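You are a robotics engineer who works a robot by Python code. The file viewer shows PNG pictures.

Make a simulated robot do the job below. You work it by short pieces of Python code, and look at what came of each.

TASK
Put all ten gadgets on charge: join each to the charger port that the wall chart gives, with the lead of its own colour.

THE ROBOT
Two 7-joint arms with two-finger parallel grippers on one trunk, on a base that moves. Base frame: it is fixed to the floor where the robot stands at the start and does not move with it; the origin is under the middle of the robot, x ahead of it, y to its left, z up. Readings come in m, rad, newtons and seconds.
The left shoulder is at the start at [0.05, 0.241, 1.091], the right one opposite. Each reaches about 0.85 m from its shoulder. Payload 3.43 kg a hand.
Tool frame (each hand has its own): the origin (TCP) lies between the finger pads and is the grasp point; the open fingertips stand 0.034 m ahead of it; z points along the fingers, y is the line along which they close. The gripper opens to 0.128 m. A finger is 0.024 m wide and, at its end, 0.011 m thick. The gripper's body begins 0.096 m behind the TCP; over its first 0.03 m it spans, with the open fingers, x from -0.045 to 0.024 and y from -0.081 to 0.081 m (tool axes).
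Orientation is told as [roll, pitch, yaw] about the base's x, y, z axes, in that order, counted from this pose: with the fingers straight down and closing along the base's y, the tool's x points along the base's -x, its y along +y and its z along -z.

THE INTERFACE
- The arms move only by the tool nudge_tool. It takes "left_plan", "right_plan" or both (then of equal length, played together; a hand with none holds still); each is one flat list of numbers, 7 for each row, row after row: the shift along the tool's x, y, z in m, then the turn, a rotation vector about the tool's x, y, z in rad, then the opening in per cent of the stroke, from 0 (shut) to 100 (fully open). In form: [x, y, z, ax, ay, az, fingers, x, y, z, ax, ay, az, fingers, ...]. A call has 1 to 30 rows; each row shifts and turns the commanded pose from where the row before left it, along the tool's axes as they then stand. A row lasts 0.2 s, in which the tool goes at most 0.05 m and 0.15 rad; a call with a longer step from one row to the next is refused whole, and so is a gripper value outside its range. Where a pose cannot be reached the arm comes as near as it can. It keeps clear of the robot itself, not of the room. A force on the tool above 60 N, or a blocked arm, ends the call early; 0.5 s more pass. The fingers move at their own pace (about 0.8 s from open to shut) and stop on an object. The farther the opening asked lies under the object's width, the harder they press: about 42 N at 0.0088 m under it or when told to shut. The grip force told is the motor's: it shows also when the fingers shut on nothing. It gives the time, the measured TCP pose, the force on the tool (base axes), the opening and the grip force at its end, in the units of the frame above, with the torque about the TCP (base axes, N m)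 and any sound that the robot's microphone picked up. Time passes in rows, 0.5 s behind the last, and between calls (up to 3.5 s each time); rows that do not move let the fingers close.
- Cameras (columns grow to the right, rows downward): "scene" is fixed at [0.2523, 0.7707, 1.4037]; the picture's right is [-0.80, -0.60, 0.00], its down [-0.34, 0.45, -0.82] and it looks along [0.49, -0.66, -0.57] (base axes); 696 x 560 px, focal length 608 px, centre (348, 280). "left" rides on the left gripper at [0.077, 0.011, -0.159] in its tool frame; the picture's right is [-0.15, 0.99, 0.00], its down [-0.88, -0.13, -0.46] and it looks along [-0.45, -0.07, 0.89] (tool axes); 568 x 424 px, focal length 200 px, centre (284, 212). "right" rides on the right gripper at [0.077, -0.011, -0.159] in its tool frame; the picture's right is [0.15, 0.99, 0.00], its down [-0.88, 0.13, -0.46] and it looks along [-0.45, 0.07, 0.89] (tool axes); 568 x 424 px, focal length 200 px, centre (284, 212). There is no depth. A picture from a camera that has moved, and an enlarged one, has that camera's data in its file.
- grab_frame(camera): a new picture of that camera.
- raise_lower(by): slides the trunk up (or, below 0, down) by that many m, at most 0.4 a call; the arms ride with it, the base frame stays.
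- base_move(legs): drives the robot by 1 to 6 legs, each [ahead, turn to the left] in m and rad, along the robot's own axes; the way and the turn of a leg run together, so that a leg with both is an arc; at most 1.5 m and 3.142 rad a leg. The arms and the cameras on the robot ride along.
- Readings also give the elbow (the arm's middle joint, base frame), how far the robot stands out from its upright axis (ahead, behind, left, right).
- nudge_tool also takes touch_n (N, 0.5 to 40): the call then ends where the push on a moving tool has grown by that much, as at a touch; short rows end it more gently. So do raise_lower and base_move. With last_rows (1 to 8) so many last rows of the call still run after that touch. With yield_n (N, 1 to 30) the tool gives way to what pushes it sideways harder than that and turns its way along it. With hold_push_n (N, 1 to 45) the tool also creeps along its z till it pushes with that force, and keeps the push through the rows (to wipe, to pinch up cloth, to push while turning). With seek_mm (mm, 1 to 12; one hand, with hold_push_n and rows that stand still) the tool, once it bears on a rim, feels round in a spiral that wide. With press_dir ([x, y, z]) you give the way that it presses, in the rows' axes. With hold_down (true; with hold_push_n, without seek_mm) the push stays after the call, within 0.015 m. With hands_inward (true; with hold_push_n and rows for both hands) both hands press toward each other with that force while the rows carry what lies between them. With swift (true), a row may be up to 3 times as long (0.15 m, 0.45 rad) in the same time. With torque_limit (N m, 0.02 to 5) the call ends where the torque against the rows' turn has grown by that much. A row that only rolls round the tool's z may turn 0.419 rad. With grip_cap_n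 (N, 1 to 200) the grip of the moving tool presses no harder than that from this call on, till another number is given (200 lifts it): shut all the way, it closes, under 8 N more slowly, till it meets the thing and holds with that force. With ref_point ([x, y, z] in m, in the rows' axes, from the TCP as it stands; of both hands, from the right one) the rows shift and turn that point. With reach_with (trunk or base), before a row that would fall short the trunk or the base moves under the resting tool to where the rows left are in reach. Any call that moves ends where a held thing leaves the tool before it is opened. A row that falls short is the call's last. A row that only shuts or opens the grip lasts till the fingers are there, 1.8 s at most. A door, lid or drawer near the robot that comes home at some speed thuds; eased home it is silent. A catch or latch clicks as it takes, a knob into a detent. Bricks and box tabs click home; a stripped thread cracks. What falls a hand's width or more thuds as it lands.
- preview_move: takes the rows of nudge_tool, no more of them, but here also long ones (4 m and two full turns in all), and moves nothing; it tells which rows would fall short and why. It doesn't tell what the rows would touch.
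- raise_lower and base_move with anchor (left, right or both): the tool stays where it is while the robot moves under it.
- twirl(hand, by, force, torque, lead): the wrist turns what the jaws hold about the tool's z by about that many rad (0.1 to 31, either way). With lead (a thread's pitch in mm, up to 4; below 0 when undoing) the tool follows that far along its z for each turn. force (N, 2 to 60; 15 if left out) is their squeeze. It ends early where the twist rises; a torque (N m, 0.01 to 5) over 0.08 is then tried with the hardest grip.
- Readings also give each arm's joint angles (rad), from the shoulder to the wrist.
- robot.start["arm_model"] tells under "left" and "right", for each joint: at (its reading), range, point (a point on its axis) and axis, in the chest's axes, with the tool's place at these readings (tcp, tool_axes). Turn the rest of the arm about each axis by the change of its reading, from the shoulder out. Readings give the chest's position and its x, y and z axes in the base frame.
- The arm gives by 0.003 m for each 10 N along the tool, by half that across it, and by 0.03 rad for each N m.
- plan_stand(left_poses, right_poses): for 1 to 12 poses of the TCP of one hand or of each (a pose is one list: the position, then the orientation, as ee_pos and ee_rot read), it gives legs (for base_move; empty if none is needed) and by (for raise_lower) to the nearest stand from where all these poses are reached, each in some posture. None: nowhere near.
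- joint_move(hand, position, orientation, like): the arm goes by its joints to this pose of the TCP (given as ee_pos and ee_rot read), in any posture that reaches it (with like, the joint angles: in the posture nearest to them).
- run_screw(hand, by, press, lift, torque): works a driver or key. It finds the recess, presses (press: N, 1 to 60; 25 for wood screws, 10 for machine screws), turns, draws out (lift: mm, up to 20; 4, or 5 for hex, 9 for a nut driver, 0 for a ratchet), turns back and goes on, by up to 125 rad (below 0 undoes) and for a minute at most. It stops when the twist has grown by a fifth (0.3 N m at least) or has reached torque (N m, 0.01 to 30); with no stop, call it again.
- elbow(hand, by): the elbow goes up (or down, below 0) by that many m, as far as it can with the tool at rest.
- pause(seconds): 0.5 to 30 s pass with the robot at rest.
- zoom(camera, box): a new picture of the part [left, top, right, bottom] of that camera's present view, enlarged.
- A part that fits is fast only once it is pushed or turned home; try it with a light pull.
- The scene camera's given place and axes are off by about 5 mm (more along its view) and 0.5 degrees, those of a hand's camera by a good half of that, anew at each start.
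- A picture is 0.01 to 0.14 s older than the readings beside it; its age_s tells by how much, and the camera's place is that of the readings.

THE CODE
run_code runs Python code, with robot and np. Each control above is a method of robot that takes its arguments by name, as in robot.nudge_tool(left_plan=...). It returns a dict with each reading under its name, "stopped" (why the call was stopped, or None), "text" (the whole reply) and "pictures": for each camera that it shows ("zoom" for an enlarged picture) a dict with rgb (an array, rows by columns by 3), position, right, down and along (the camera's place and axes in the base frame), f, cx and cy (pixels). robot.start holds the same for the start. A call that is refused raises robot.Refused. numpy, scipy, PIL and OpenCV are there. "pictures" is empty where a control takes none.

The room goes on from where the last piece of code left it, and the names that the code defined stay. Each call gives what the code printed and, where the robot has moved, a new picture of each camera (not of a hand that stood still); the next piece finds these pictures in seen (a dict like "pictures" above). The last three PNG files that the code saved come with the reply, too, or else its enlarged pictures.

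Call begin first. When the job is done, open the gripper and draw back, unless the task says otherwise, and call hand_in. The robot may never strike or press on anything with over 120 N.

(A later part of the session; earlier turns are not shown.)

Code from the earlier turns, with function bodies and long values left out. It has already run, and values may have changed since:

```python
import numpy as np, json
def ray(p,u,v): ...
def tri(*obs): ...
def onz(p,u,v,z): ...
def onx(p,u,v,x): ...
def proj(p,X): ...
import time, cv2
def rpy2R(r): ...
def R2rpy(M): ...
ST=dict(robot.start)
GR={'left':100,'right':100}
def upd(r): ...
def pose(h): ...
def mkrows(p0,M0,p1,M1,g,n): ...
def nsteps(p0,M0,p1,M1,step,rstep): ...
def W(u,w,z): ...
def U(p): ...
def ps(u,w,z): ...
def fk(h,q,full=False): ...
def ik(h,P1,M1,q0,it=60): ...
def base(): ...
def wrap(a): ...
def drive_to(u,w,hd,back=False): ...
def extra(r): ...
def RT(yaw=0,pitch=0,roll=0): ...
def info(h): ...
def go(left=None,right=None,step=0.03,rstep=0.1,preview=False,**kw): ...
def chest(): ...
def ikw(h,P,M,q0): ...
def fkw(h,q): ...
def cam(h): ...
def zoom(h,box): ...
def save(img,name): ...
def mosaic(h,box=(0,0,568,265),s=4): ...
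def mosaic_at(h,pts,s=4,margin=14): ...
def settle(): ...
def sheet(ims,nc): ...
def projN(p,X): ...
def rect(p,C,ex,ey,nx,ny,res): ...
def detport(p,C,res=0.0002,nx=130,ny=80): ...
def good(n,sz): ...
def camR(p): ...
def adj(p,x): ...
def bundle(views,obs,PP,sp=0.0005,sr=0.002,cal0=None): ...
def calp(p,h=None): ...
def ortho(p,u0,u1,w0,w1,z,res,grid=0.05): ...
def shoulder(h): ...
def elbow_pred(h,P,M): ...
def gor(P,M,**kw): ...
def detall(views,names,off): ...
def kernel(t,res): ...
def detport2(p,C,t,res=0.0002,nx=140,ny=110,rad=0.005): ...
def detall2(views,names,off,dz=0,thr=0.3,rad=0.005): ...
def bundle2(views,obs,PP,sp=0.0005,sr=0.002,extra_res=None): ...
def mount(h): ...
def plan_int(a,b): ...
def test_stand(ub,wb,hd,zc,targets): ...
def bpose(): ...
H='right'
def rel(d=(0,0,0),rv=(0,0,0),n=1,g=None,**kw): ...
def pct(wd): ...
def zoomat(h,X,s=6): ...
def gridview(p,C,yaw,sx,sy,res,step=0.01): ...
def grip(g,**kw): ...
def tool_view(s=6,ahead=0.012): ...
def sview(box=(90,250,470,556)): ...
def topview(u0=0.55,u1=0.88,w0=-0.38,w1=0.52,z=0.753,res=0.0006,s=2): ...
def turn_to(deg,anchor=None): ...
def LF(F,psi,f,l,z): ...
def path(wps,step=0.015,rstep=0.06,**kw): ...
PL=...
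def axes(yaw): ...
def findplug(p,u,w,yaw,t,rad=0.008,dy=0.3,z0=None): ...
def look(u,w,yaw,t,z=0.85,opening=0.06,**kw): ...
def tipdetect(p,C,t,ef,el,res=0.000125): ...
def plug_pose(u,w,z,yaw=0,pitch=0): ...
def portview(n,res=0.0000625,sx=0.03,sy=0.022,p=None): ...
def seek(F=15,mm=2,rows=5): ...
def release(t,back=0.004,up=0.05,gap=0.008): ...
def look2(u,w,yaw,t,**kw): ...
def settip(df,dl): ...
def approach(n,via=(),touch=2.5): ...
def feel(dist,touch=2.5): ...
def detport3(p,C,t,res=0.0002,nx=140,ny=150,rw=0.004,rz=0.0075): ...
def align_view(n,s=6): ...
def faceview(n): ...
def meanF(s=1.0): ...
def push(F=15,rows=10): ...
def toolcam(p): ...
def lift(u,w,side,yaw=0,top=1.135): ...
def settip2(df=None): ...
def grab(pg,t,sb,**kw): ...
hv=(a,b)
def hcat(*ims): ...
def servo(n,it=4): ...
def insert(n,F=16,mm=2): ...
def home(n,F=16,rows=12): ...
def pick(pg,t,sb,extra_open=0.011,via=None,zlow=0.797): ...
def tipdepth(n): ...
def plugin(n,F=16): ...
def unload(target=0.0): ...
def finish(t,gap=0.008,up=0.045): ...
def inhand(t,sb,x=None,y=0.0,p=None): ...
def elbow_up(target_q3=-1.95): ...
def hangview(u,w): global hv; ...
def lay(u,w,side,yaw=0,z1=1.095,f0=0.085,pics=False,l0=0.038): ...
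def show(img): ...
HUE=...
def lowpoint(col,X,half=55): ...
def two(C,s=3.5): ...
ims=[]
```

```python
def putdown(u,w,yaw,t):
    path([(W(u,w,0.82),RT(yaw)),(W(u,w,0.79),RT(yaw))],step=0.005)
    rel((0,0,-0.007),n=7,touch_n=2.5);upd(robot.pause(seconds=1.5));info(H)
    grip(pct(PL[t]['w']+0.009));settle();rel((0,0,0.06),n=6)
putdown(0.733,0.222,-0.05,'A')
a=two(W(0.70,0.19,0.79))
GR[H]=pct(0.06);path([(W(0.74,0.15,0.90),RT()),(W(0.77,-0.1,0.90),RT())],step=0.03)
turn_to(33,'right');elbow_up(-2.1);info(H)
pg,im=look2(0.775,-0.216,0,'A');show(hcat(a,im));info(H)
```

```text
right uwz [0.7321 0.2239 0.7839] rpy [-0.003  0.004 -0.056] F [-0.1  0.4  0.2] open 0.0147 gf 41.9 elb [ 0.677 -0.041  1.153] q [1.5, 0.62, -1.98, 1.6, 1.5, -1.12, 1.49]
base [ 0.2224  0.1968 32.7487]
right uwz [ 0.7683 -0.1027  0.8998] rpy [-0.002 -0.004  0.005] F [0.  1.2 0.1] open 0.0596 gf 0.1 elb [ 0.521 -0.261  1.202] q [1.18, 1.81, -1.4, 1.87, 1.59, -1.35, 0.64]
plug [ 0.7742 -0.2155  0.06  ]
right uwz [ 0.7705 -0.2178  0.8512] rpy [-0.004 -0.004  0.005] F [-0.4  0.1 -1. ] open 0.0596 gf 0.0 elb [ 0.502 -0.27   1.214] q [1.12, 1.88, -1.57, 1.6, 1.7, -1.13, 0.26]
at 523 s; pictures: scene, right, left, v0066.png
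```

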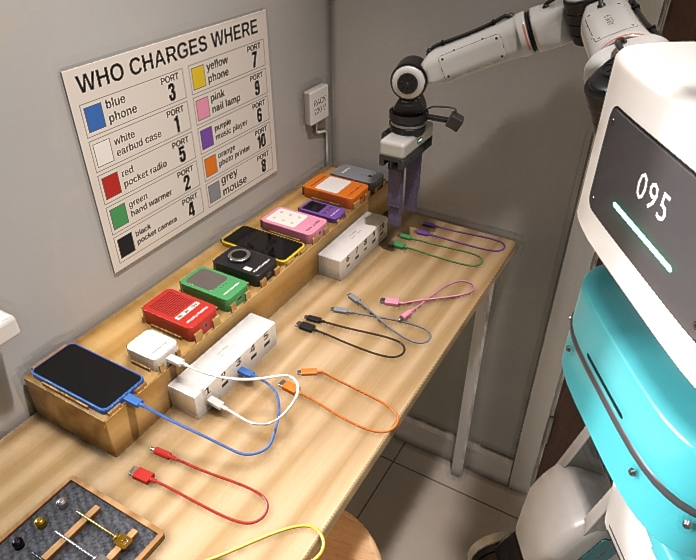

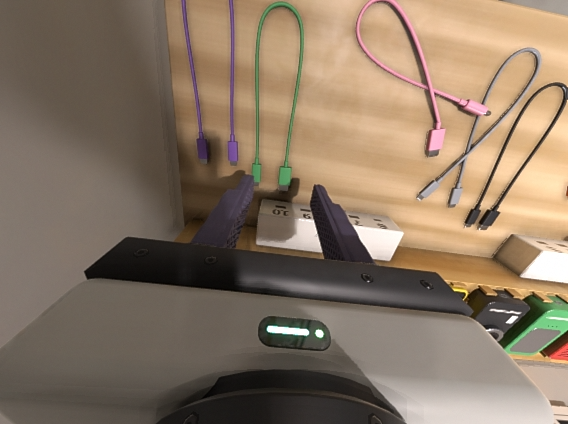

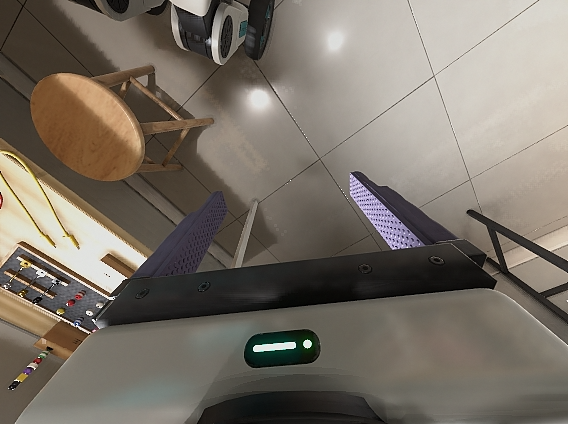

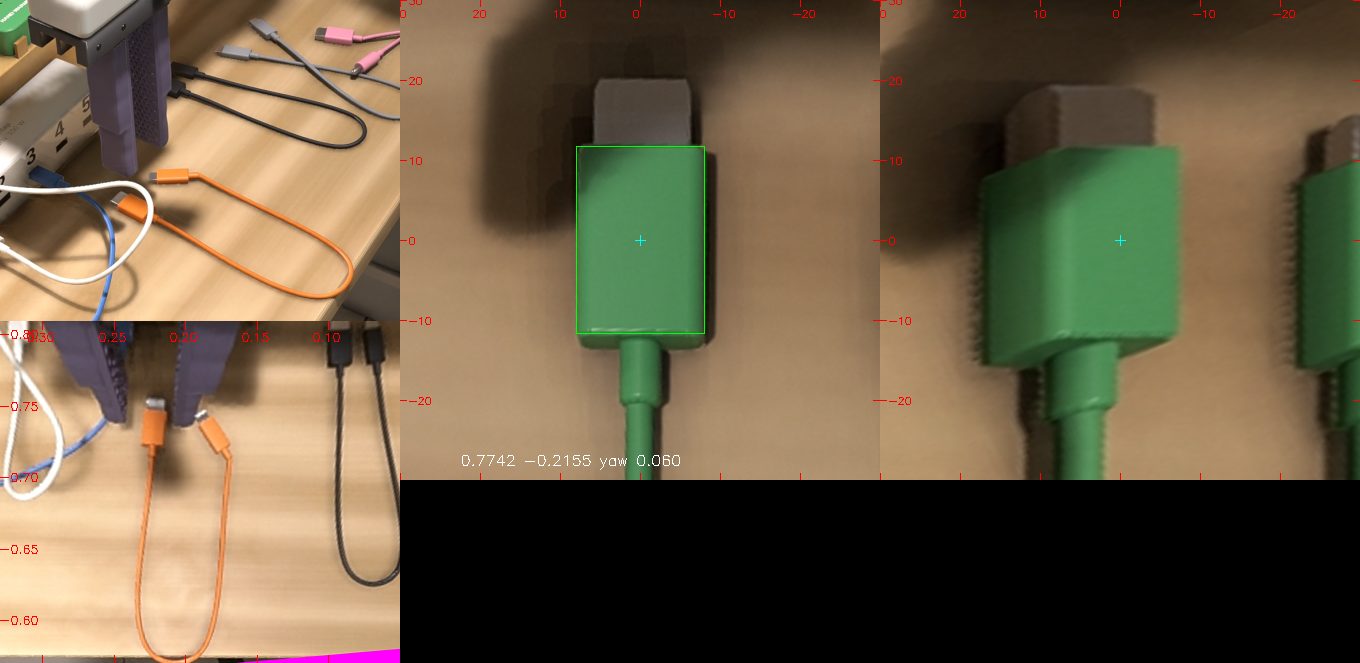

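```python
g=grab(pg,'A',0.004)
def lift(u,w,side,yaw=0,top=1.135,bias=0.0):
    F=(u,w)
    path([(LF(F,yaw,-0.005,0,0.86),RT(yaw)),(LF(F,yaw,-0.01,side*0.01+bias,0.96),RT(yaw))],step=0.01)
    path([(LF(F,yaw,0.02,side*0.015+bias,1.03),RT(yaw,-0.15)),(LF(F,yaw,0.06,side*0.018+bias,1.075),RT(yaw,-0.3)),(LF(F,yaw,0.065,side*0.018+bias,top),RT(yaw,-0.3))],step=0.006,rstep=0.03)
if g is not None:
    lift(0.771,-0.2155,-1,bias=0.015);info(H)
    show(hcat(g,zoomat('scene',W(0.73,-0.2,0.79),4)['rgb']))
```

```text
touch z 0.7843 True
right uwz [ 0.7709 -0.2166  0.7843] rpy [-0.004 -0.002  0.065] F [ 0.6 -0.5 -0.1] open 0.0147 gf 41.9 elb [ 0.53  -0.258  1.198] q [1.05, 1.77, -1.71, 1.51, 1.74, -0.93, 0.19]
tip_t [-0.0229  0.      0.0303]
right uwz [ 0.8362 -0.2173  1.1356] rpy [ 0.002 -0.296  0.001] F [-0.1  1.2 -0.7] open 0.0147 gf 41.9 elb [ 0.504 -0.266  1.225] q [1.16, 1.87, -0.73, 1.48, 1.58, -1.74, 0.23]
at 542 s; pictures: scene, right, v0067.png
```

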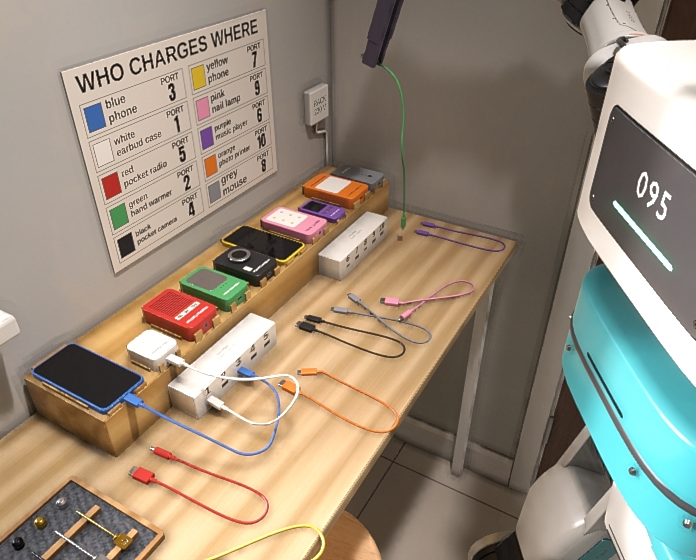

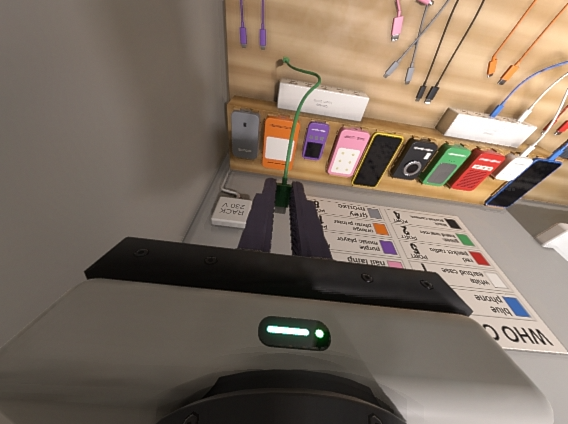

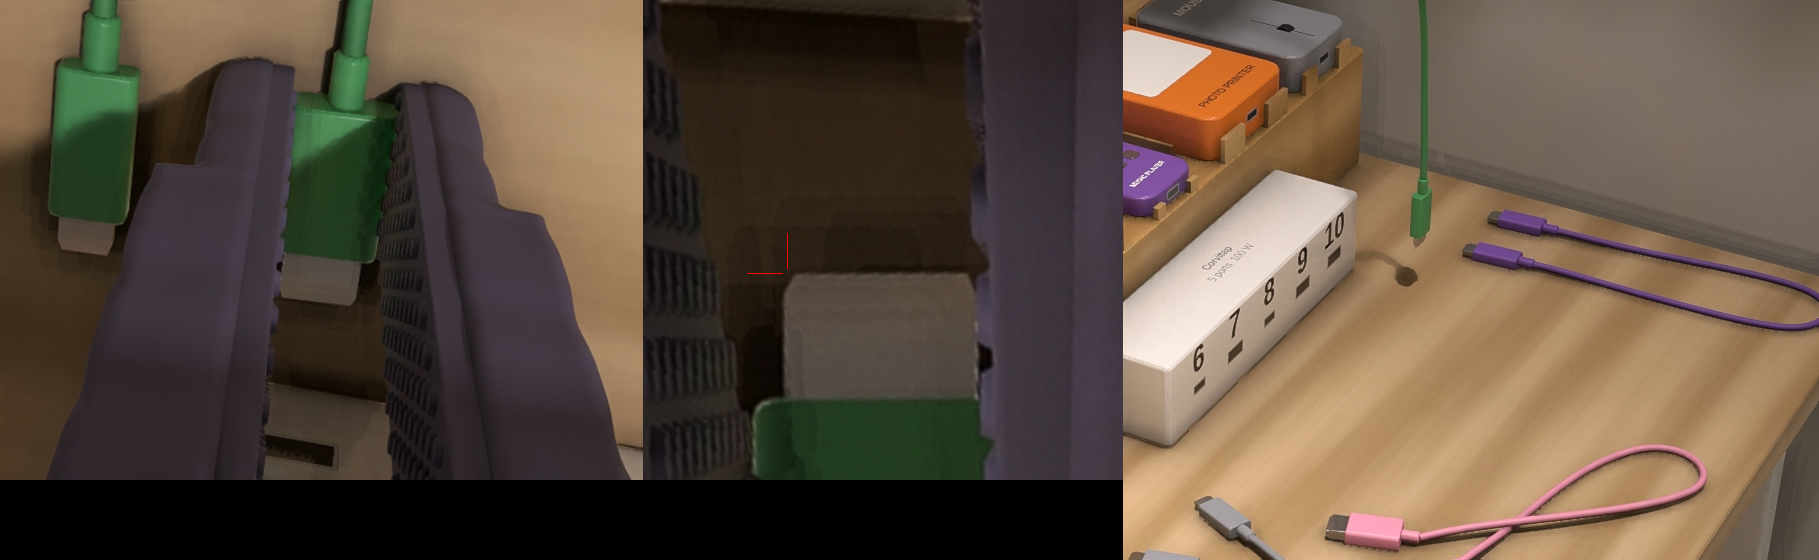

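```python
path([(W(0.835,-0.02,1.14),RT(0,-0.3))],step=0.012)
turn_to(22,'right');elbow_up(-2.0);info(H)
path([(W(0.80,0.1,1.14),RT(0,-0.3)),(W(0.715,0.18,1.14),RT(0,-0.3))],step=0.01);upd(robot.pause(seconds=3));info(H)
path([(W(0.715,0.345,1.135),RT(0,-0.3))],step=0.008);upd(robot.pause(seconds=5));info(H)
show(hangview(0.65,0.33))
```

```text
base [ 0.2263  0.1949 22.2636]
right uwz [ 0.8347 -0.0179  1.1379] rpy [-0.004 -0.306  0.009] F [-0.4  0.1 -0.1] open 0.0147 gf 42.3 elb [ 0.554 -0.222  1.3  ] q [2.51, 1.13, -2.22, 1.67, 1.72, -1.56, 0.81]
right uwz [0.714  0.1803 1.1401] rpy [ 0.001 -0.301 -0.003] F [ 0.6 -0.2 -0.2] open 0.0147 gf 42.2 elb [ 0.593 -0.117  1.359] q [2.41, 0.71, -1.98, 1.91, 1.9, -1.52, 1.47]
right uwz [0.7148 0.3447 1.1365] rpy [-0.001 -0.302  0.005] F [-0.7 -0.6 -0.6] open 0.0147 gf 42.1 elb [0.602 0.049 1.372] q [2.26, 0.2, -1.93, 1.43, 1.96, -1.48, 1.5]
at 569 s; pictures: scene, right, left, v0068.png
```

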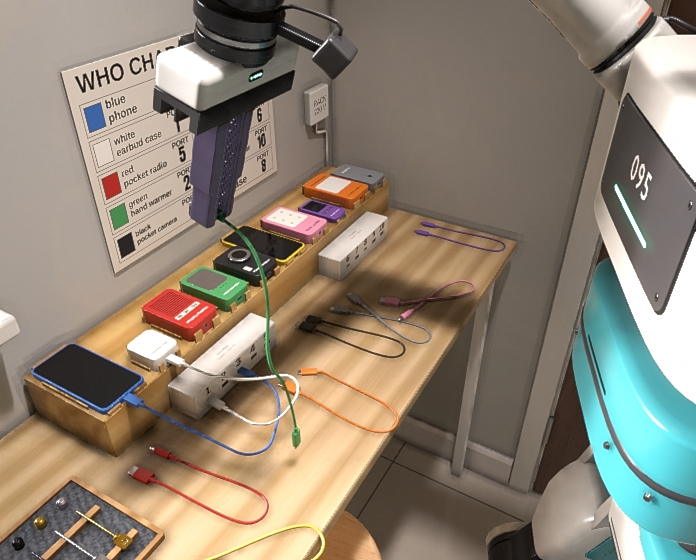

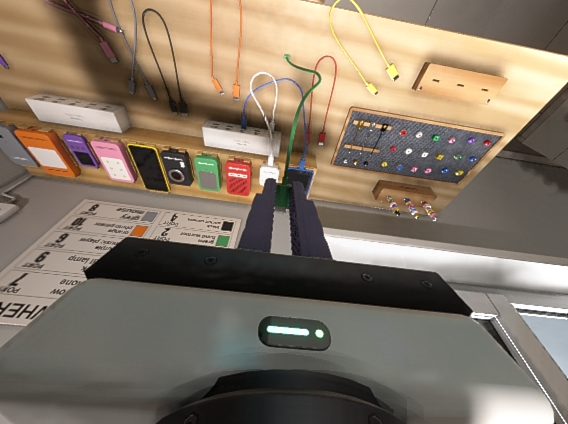

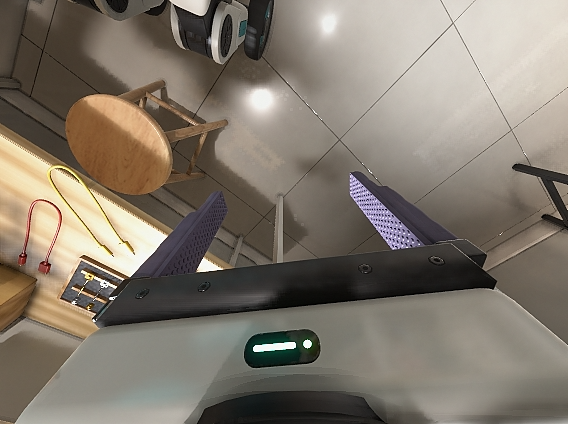

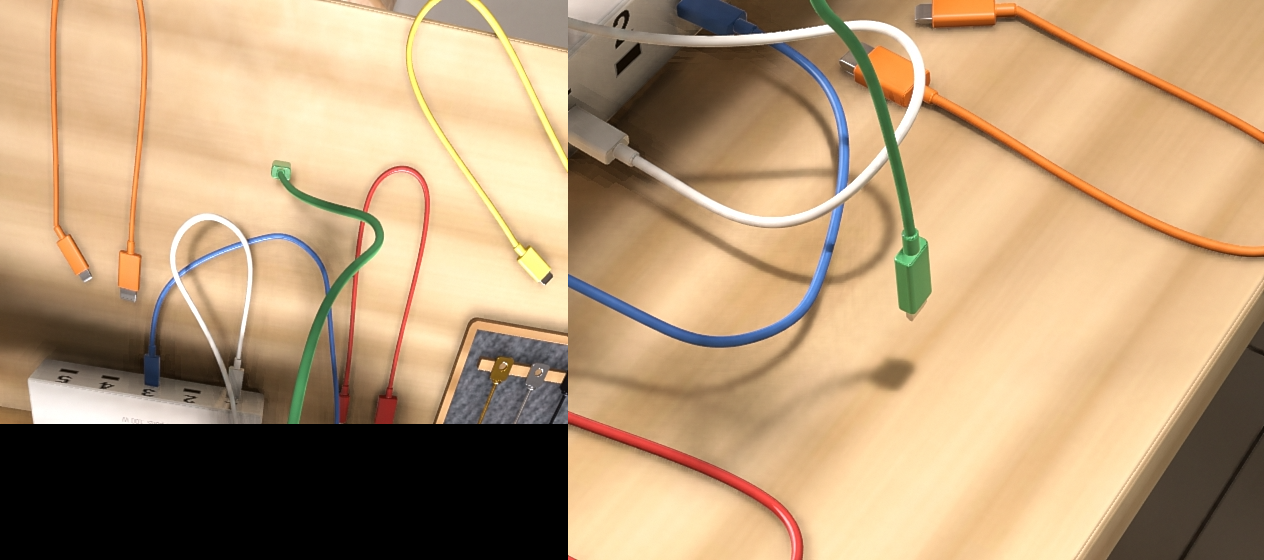

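```python
print(U(tri((hv[0],281,169),(hv[1],913-568,285))[0]))
def slow(wps,C,wait=1.5,step=0.004,pics=True):
    ims=[]
    for wp in wps:
        u,w,z,pt=wp[:4];yw=wp[4] if len(wp)>4 else 0
        path([(W(u,w,z),RT(yw,pt))],step=step,rstep=0.02);upd(robot.pause(seconds=wait))
        if pics: ims.append(two(C))
    return hcat(*ims) if pics else None
path([(W(0.712,0.33,1.135),RT(0,-0.3))],step=0.004);upd(robot.pause(seconds=3))
show(slow([(0.712,0.33,1.06,-0.3),(0.69,0.315,1.0,-0.1),(0.70,0.29,0.94,0),(0.745,0.272,0.89,0)],W(0.66,0.30,0.79)))
```

```text
[0.6519 0.3276 0.7943]
at 595 s; pictures: scene, right, v0069.png
```

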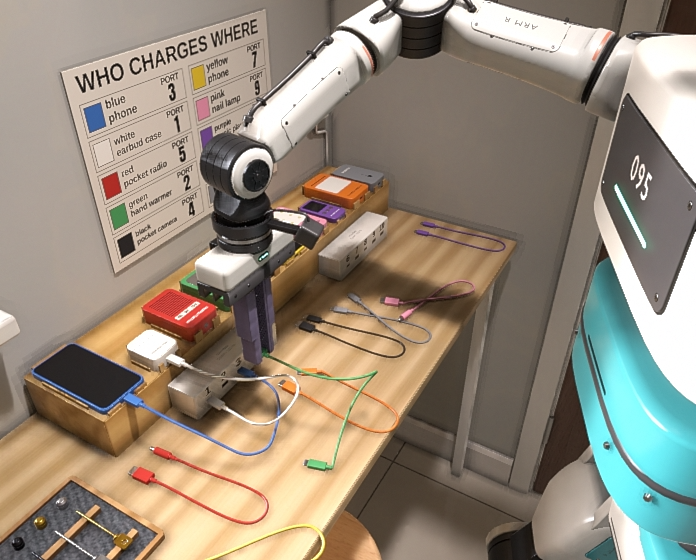

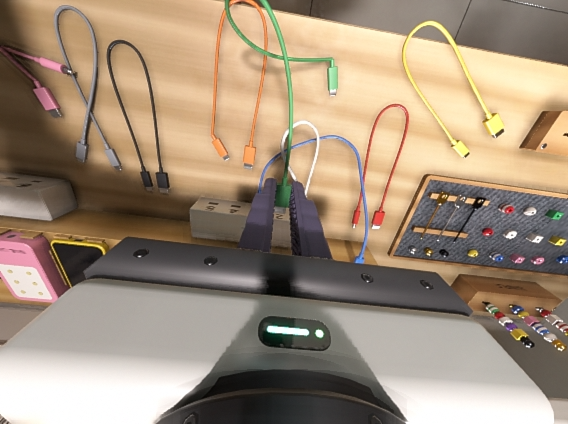

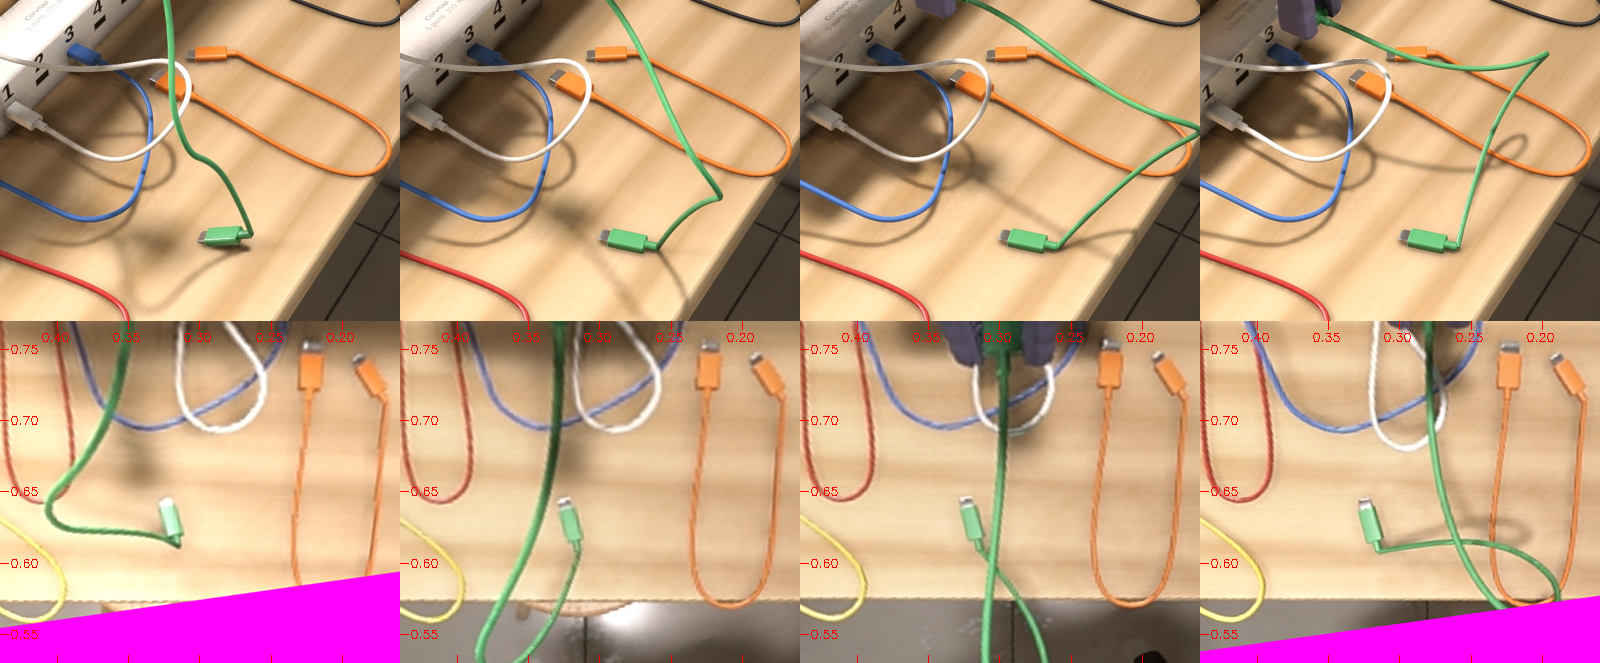

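```python
a=slow([(0.778,0.268,0.86,0),(0.778,0.27,0.815,0)],W(0.68,0.27,0.79))
e,im=approach('p2');im,ok,dw,dz=servo('p2')
show(hcat(a,two(W(0.68,0.27,0.79)),im))
```

```text
right uwz [0.7836 0.2769 0.7989] rpy [-0.006 -0.002  0.002] F [ 0.3 -0.6 -0.3] open 0.0147 gf 41.7 elb [0.668 0.039 1.177] q [1.58, 0.3, -2.13, 1.18, 1.81, -1.07, 1.2]
p2 score 0.43 port-map [-1.   0.2 -0.5] port-tip [6.2 0.8 1. ] by ee [6.1 0.2 0.7] ypr [ 0.001 -0.003 -0.003]
p2 score 0.43 port-map [-1.   0.2 -0.5] port-tip [6.2 0.8 1. ] by ee [6.1 0.2 0.7] ypr [ 0.001 -0.003 -0.003]
p2 score 0.42 port-map [-1.5 -1.  -0.9] port-tip [ 6.7  1.  -1.7] by ee [ 7.9  0.5 -0.4] ypr [-0.002 -0.003 -0.004]
p2 score 0.44 port-map [-0.1  1.1  0. ] port-tip [ 5.5 -0.8 -0.4] by ee [ 5.2 -1.2 -0.1] ypr [ 0.001 -0.001 -0.001]
p2 score 0.40 port-map [-0.7  0.7 -0.4] port-tip [ 6.7 -0.2 -1.9] by ee [ 5.5 -0.7  0.7] ypr [ 0.001 -0.     0.   ]
at 609 s; pictures: scene, right, v0070.png
```

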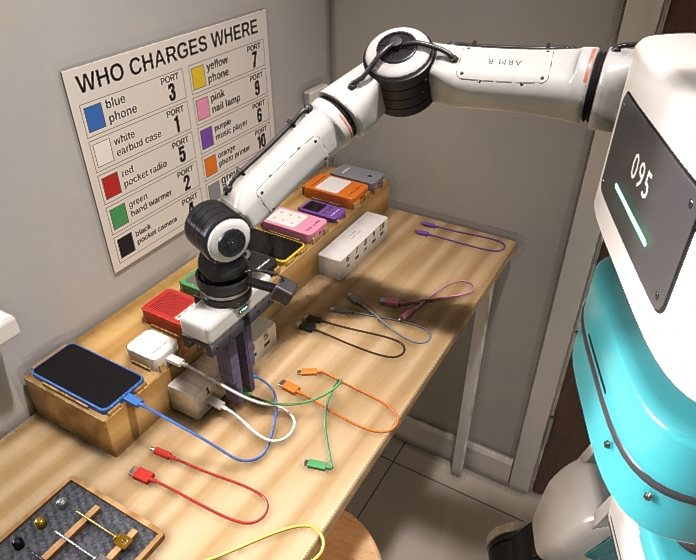

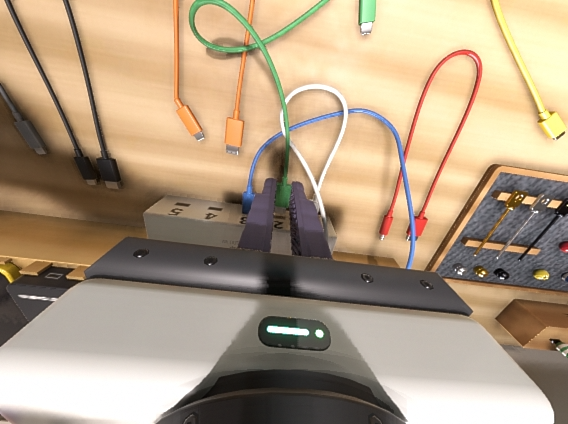

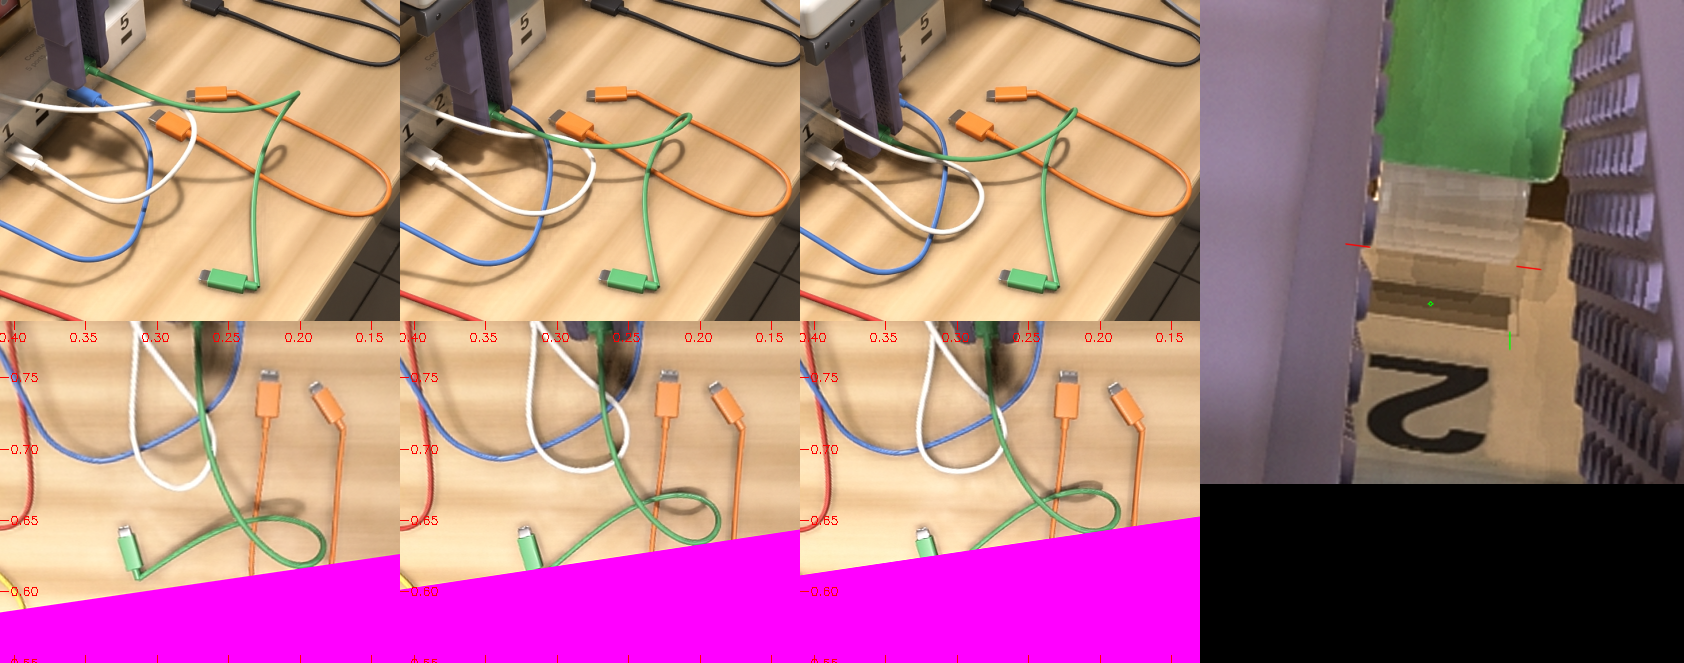

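```python
snap,a=plugin('p2');b=tool_view()['rgb']
show(hcat(a,b))
```

```text
advance [7.4 0.6 1.7] tip-port [1.7 1.4 0.8] clock 611.4 snap False
right uwz [0.7916 0.2784 0.8006] rpy [-0.007  0.005  0.003] F [-5.6 -1.4  3.5] open 0.0147 gf 41.9 elb [0.666 0.041 1.174] q [1.57, 0.29, -2.11, 1.12, 1.83, -1.1, 1.15]
  >> heard: snap
advance [ 6.2 -0.7  0.3] tip-port [7.4 0.5 0.8] clock 614.0 snap True
right uwz [0.7978 0.2777 0.8009] rpy [-0.011  0.02   0.004] F [-15.4  -2.6   4.8] open 0.0147 gf 41.7 elb [0.665 0.049 1.166] q [1.55, 0.27, -2.09, 1.05, 1.85, -1.13, 1.1]
at 614 s; pictures: scene, right, v0071.png
```

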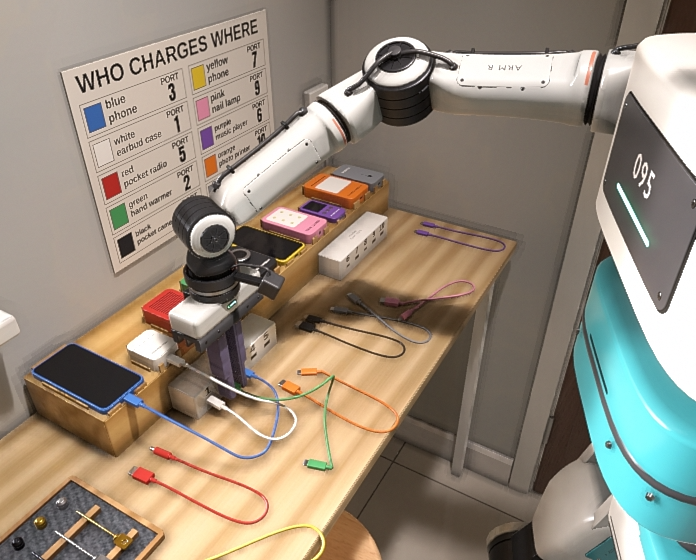

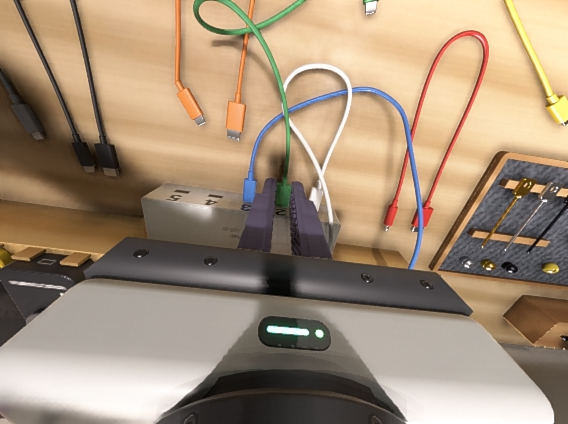

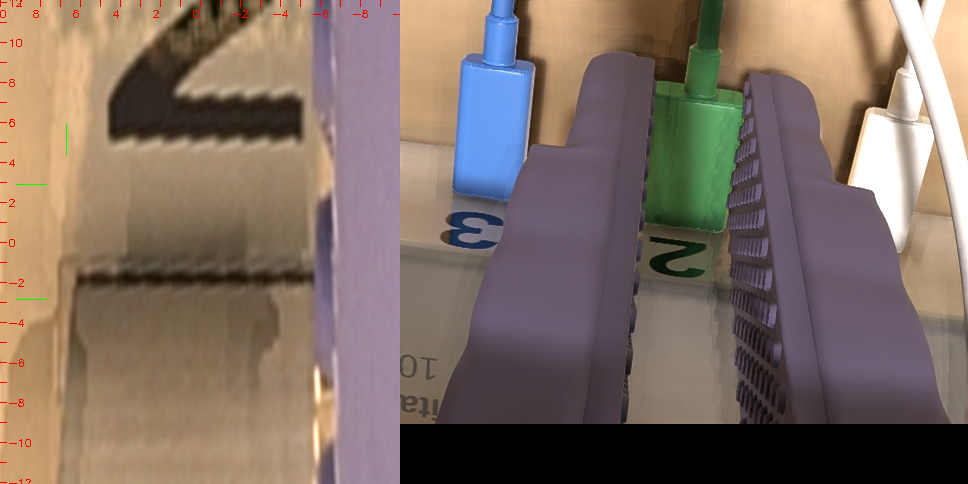

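```python
finish('A',gap=0.006,up=0.085)
pg,im=look2(0.736,0.222,-0.05,'A',z=0.88,opening=0.045)
show(hcat(im,two(W(0.68,0.24,0.79))))
```

```text
pull test [ 2.3  0.5 -0.4] moved mm [-0.1  0.  -0.1]
rest [0.6 0.5 0.4]
plug [ 0.7354  0.2233 -0.08  ]
at 626 s; pictures: scene, right, v0072.png
```

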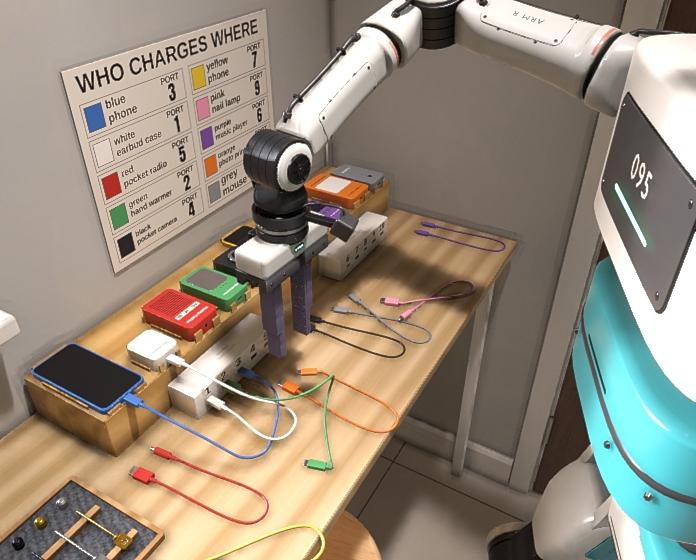

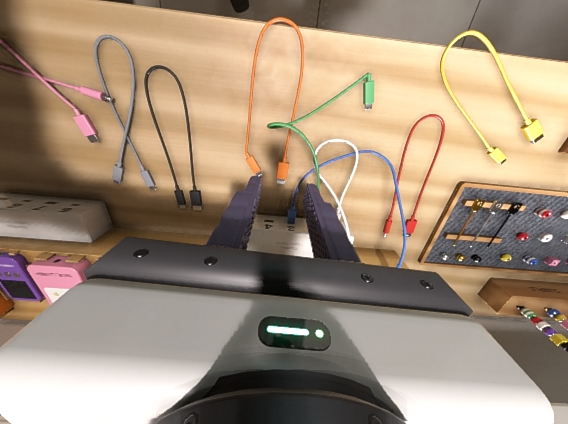

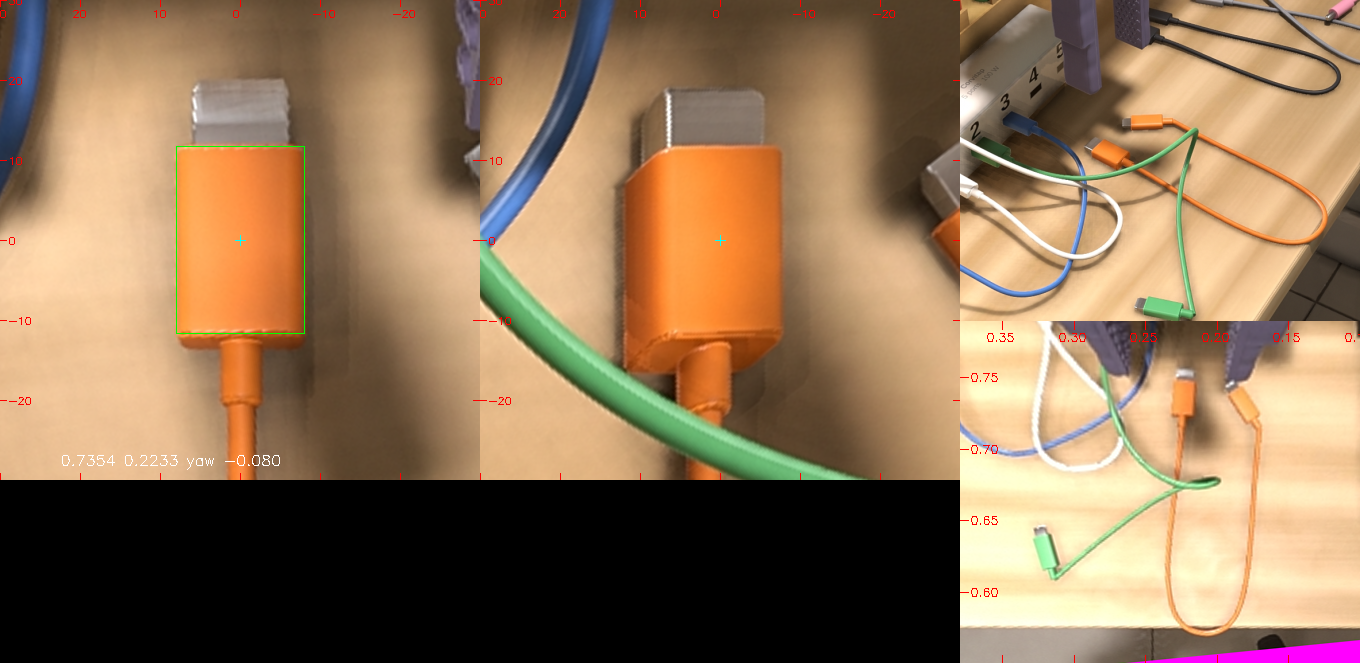

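```python
g=grab(pg,'A',0.005,extra_open=0.009)
if g is not None:
    a=slow([(0.735,0.215,0.803,0),(0.735,0.165,0.81,0.0,0.1),(0.735,0.165,0.88,0,0.1),(0.735,0.165,0.96,0)],W(0.68,0.2,0.79),wait=1.0,step=0.005)
    show(g);show(a)
```

```text
touch z 0.7841 True
right uwz [0.7305 0.2245 0.7841] rpy [ 0.     0.003 -0.078] F [-0.2 -0.3  0.9] open 0.0147 gf 41.5 elb [ 0.668 -0.024  1.185] q [1.62, 0.49, -2.19, 1.54, 1.65, -0.98, 1.49]
tip_t [-0.0248  0.      0.0303]
at 649 s; pictures: scene, right, v0073.png, v0074.png
```

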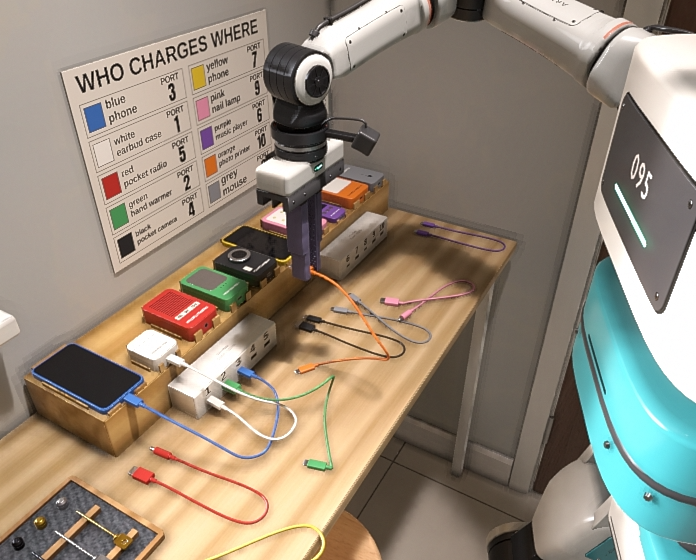

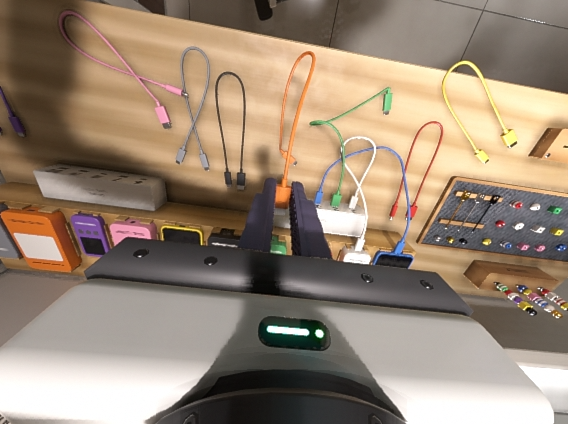

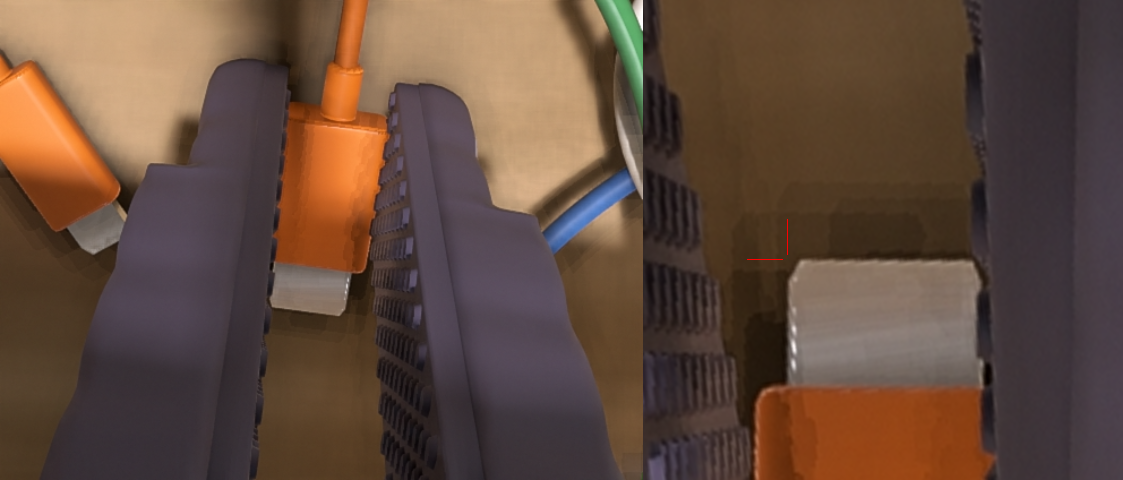

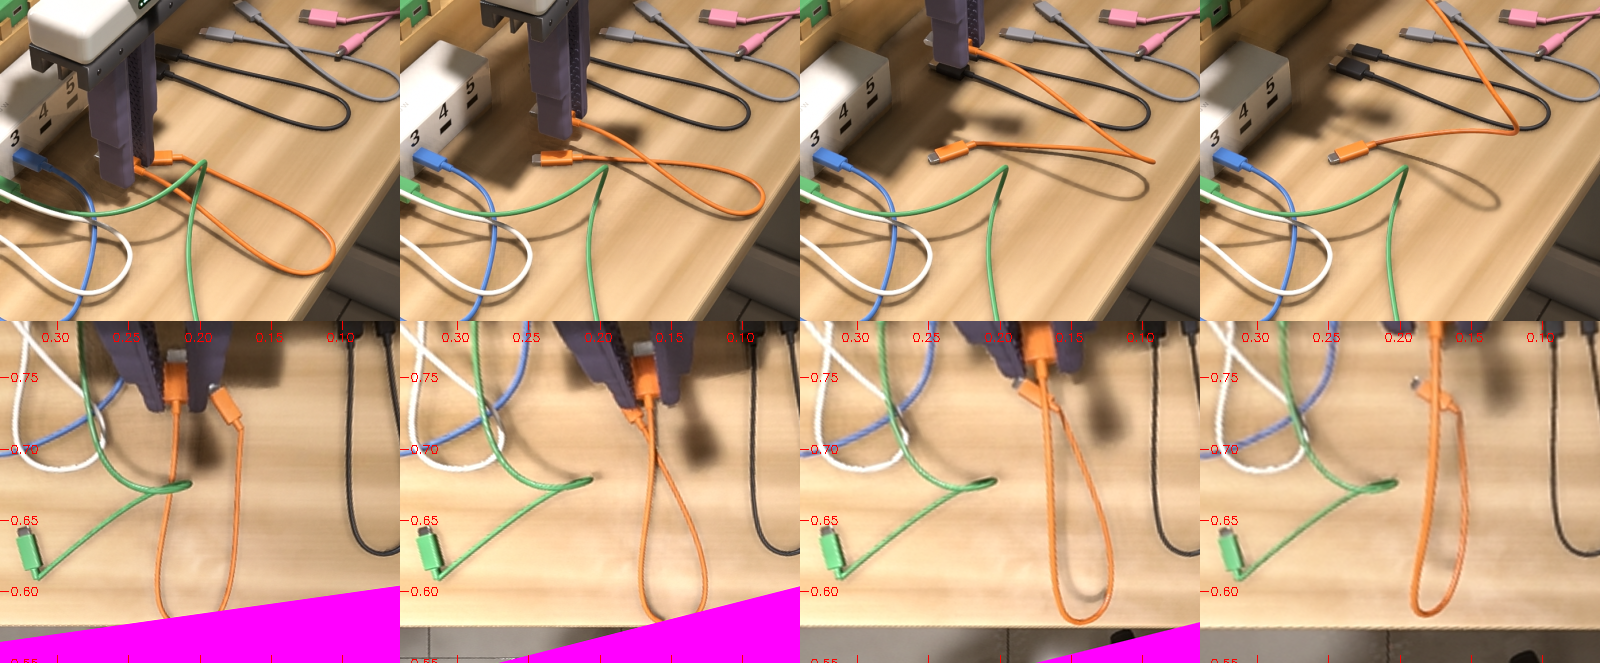

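```python
path([(W(0.76,0.165,1.03),RT(0,-0.15)),(W(0.80,0.165,1.075),RT(0,-0.3)),(W(0.805,0.165,1.14),RT(0,-0.3))],step=0.006,rstep=0.03)
path([(W(0.825,-0.02,1.14),RT(0,-0.3))],step=0.012)
turn_to(33,'right');info(H)
path([(W(0.837,-0.222,1.135),RT(0,-0.3))],step=0.008);upd(robot.pause(seconds=6));info(H)
show(hangview(0.772,-0.24))
```

```text
base [ 0.2261  0.1959 33.0925]
right uwz [ 0.8249 -0.0196  1.1383] rpy [ 0.002 -0.296 -0.001] F [ 0.3  0.3 -0.5] open 0.0147 gf 42.0 elb [ 0.59  -0.221  1.209] q [2.47, 1.5, -1.92, 1.83, 1.53, -1.9, 0.84]
right uwz [ 0.8383 -0.2234  1.1333] rpy [ 0.003 -0.298  0.001] F [ 0.   1.1 -0.3] open 0.0147 gf 42.2 elb [ 0.543 -0.25   1.16 ] q [2.41, 1.75, -1.63, 1.47, 1.24, -2.02, 0.16]
at 675 s; pictures: scene, right, left, v0075.png
```

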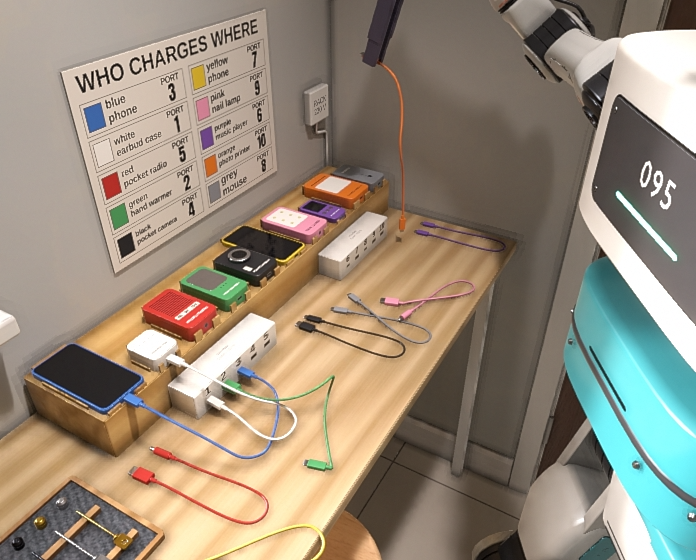

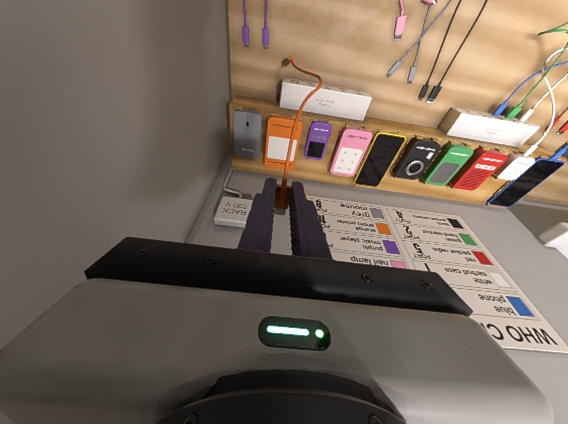

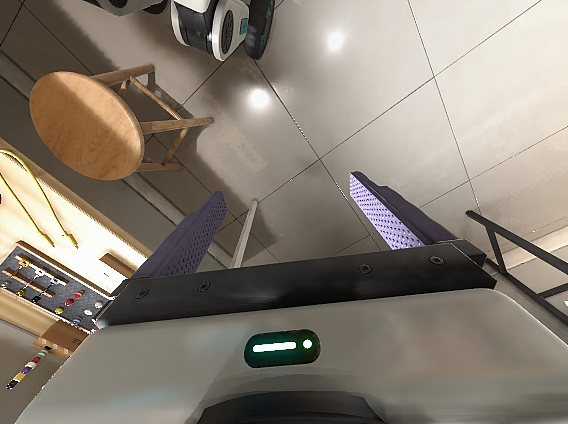

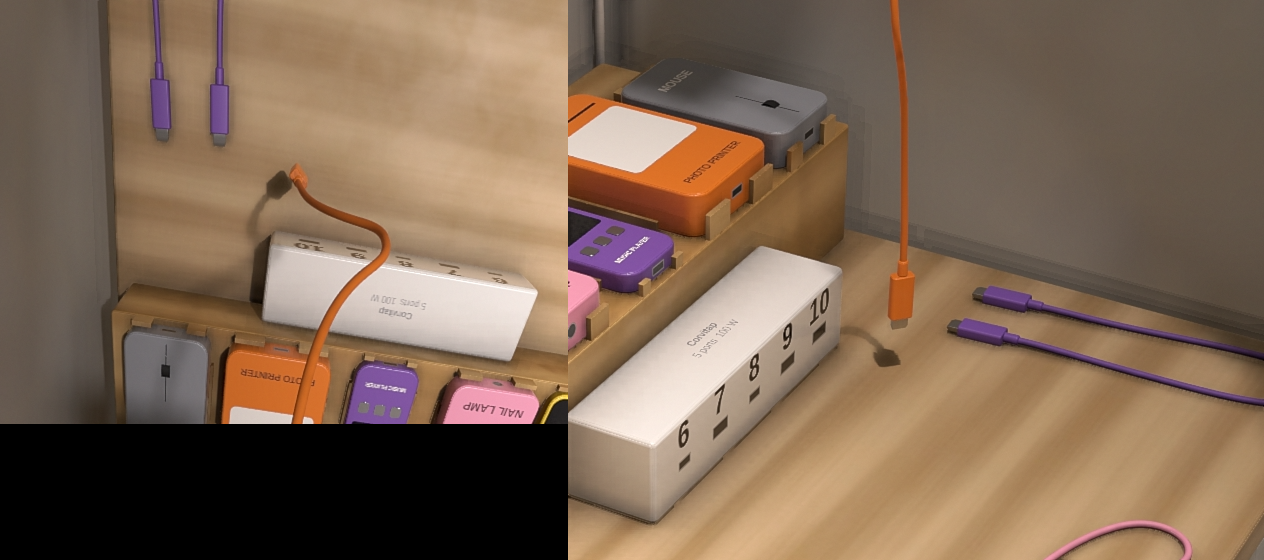

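```python
print(U(tri((hv[0],297,173),(hv[1],901-568,298))[0]))
r=upd(robot.elbow(hand=H,by=0.05));extra(r)
path([(W(0.836,-0.232,1.125),RT(0,-0.3))],step=0.004);upd(robot.pause(seconds=15));info(H)
show(hangview(0.772,-0.24))
```

```text
[ 0.7742 -0.2307  0.7932]
right uwz [ 0.8351 -0.2312  1.1259] rpy [-0.005 -0.301  0.003] F [ 0.   0.2 -0.2] open 0.0147 gf 42.0 elb [ 0.506 -0.269  1.208] q [1.44, 1.85, -0.94, 1.48, 1.5, -1.78, 0.19]
at 693 s; pictures: scene, right, v0076.png
```

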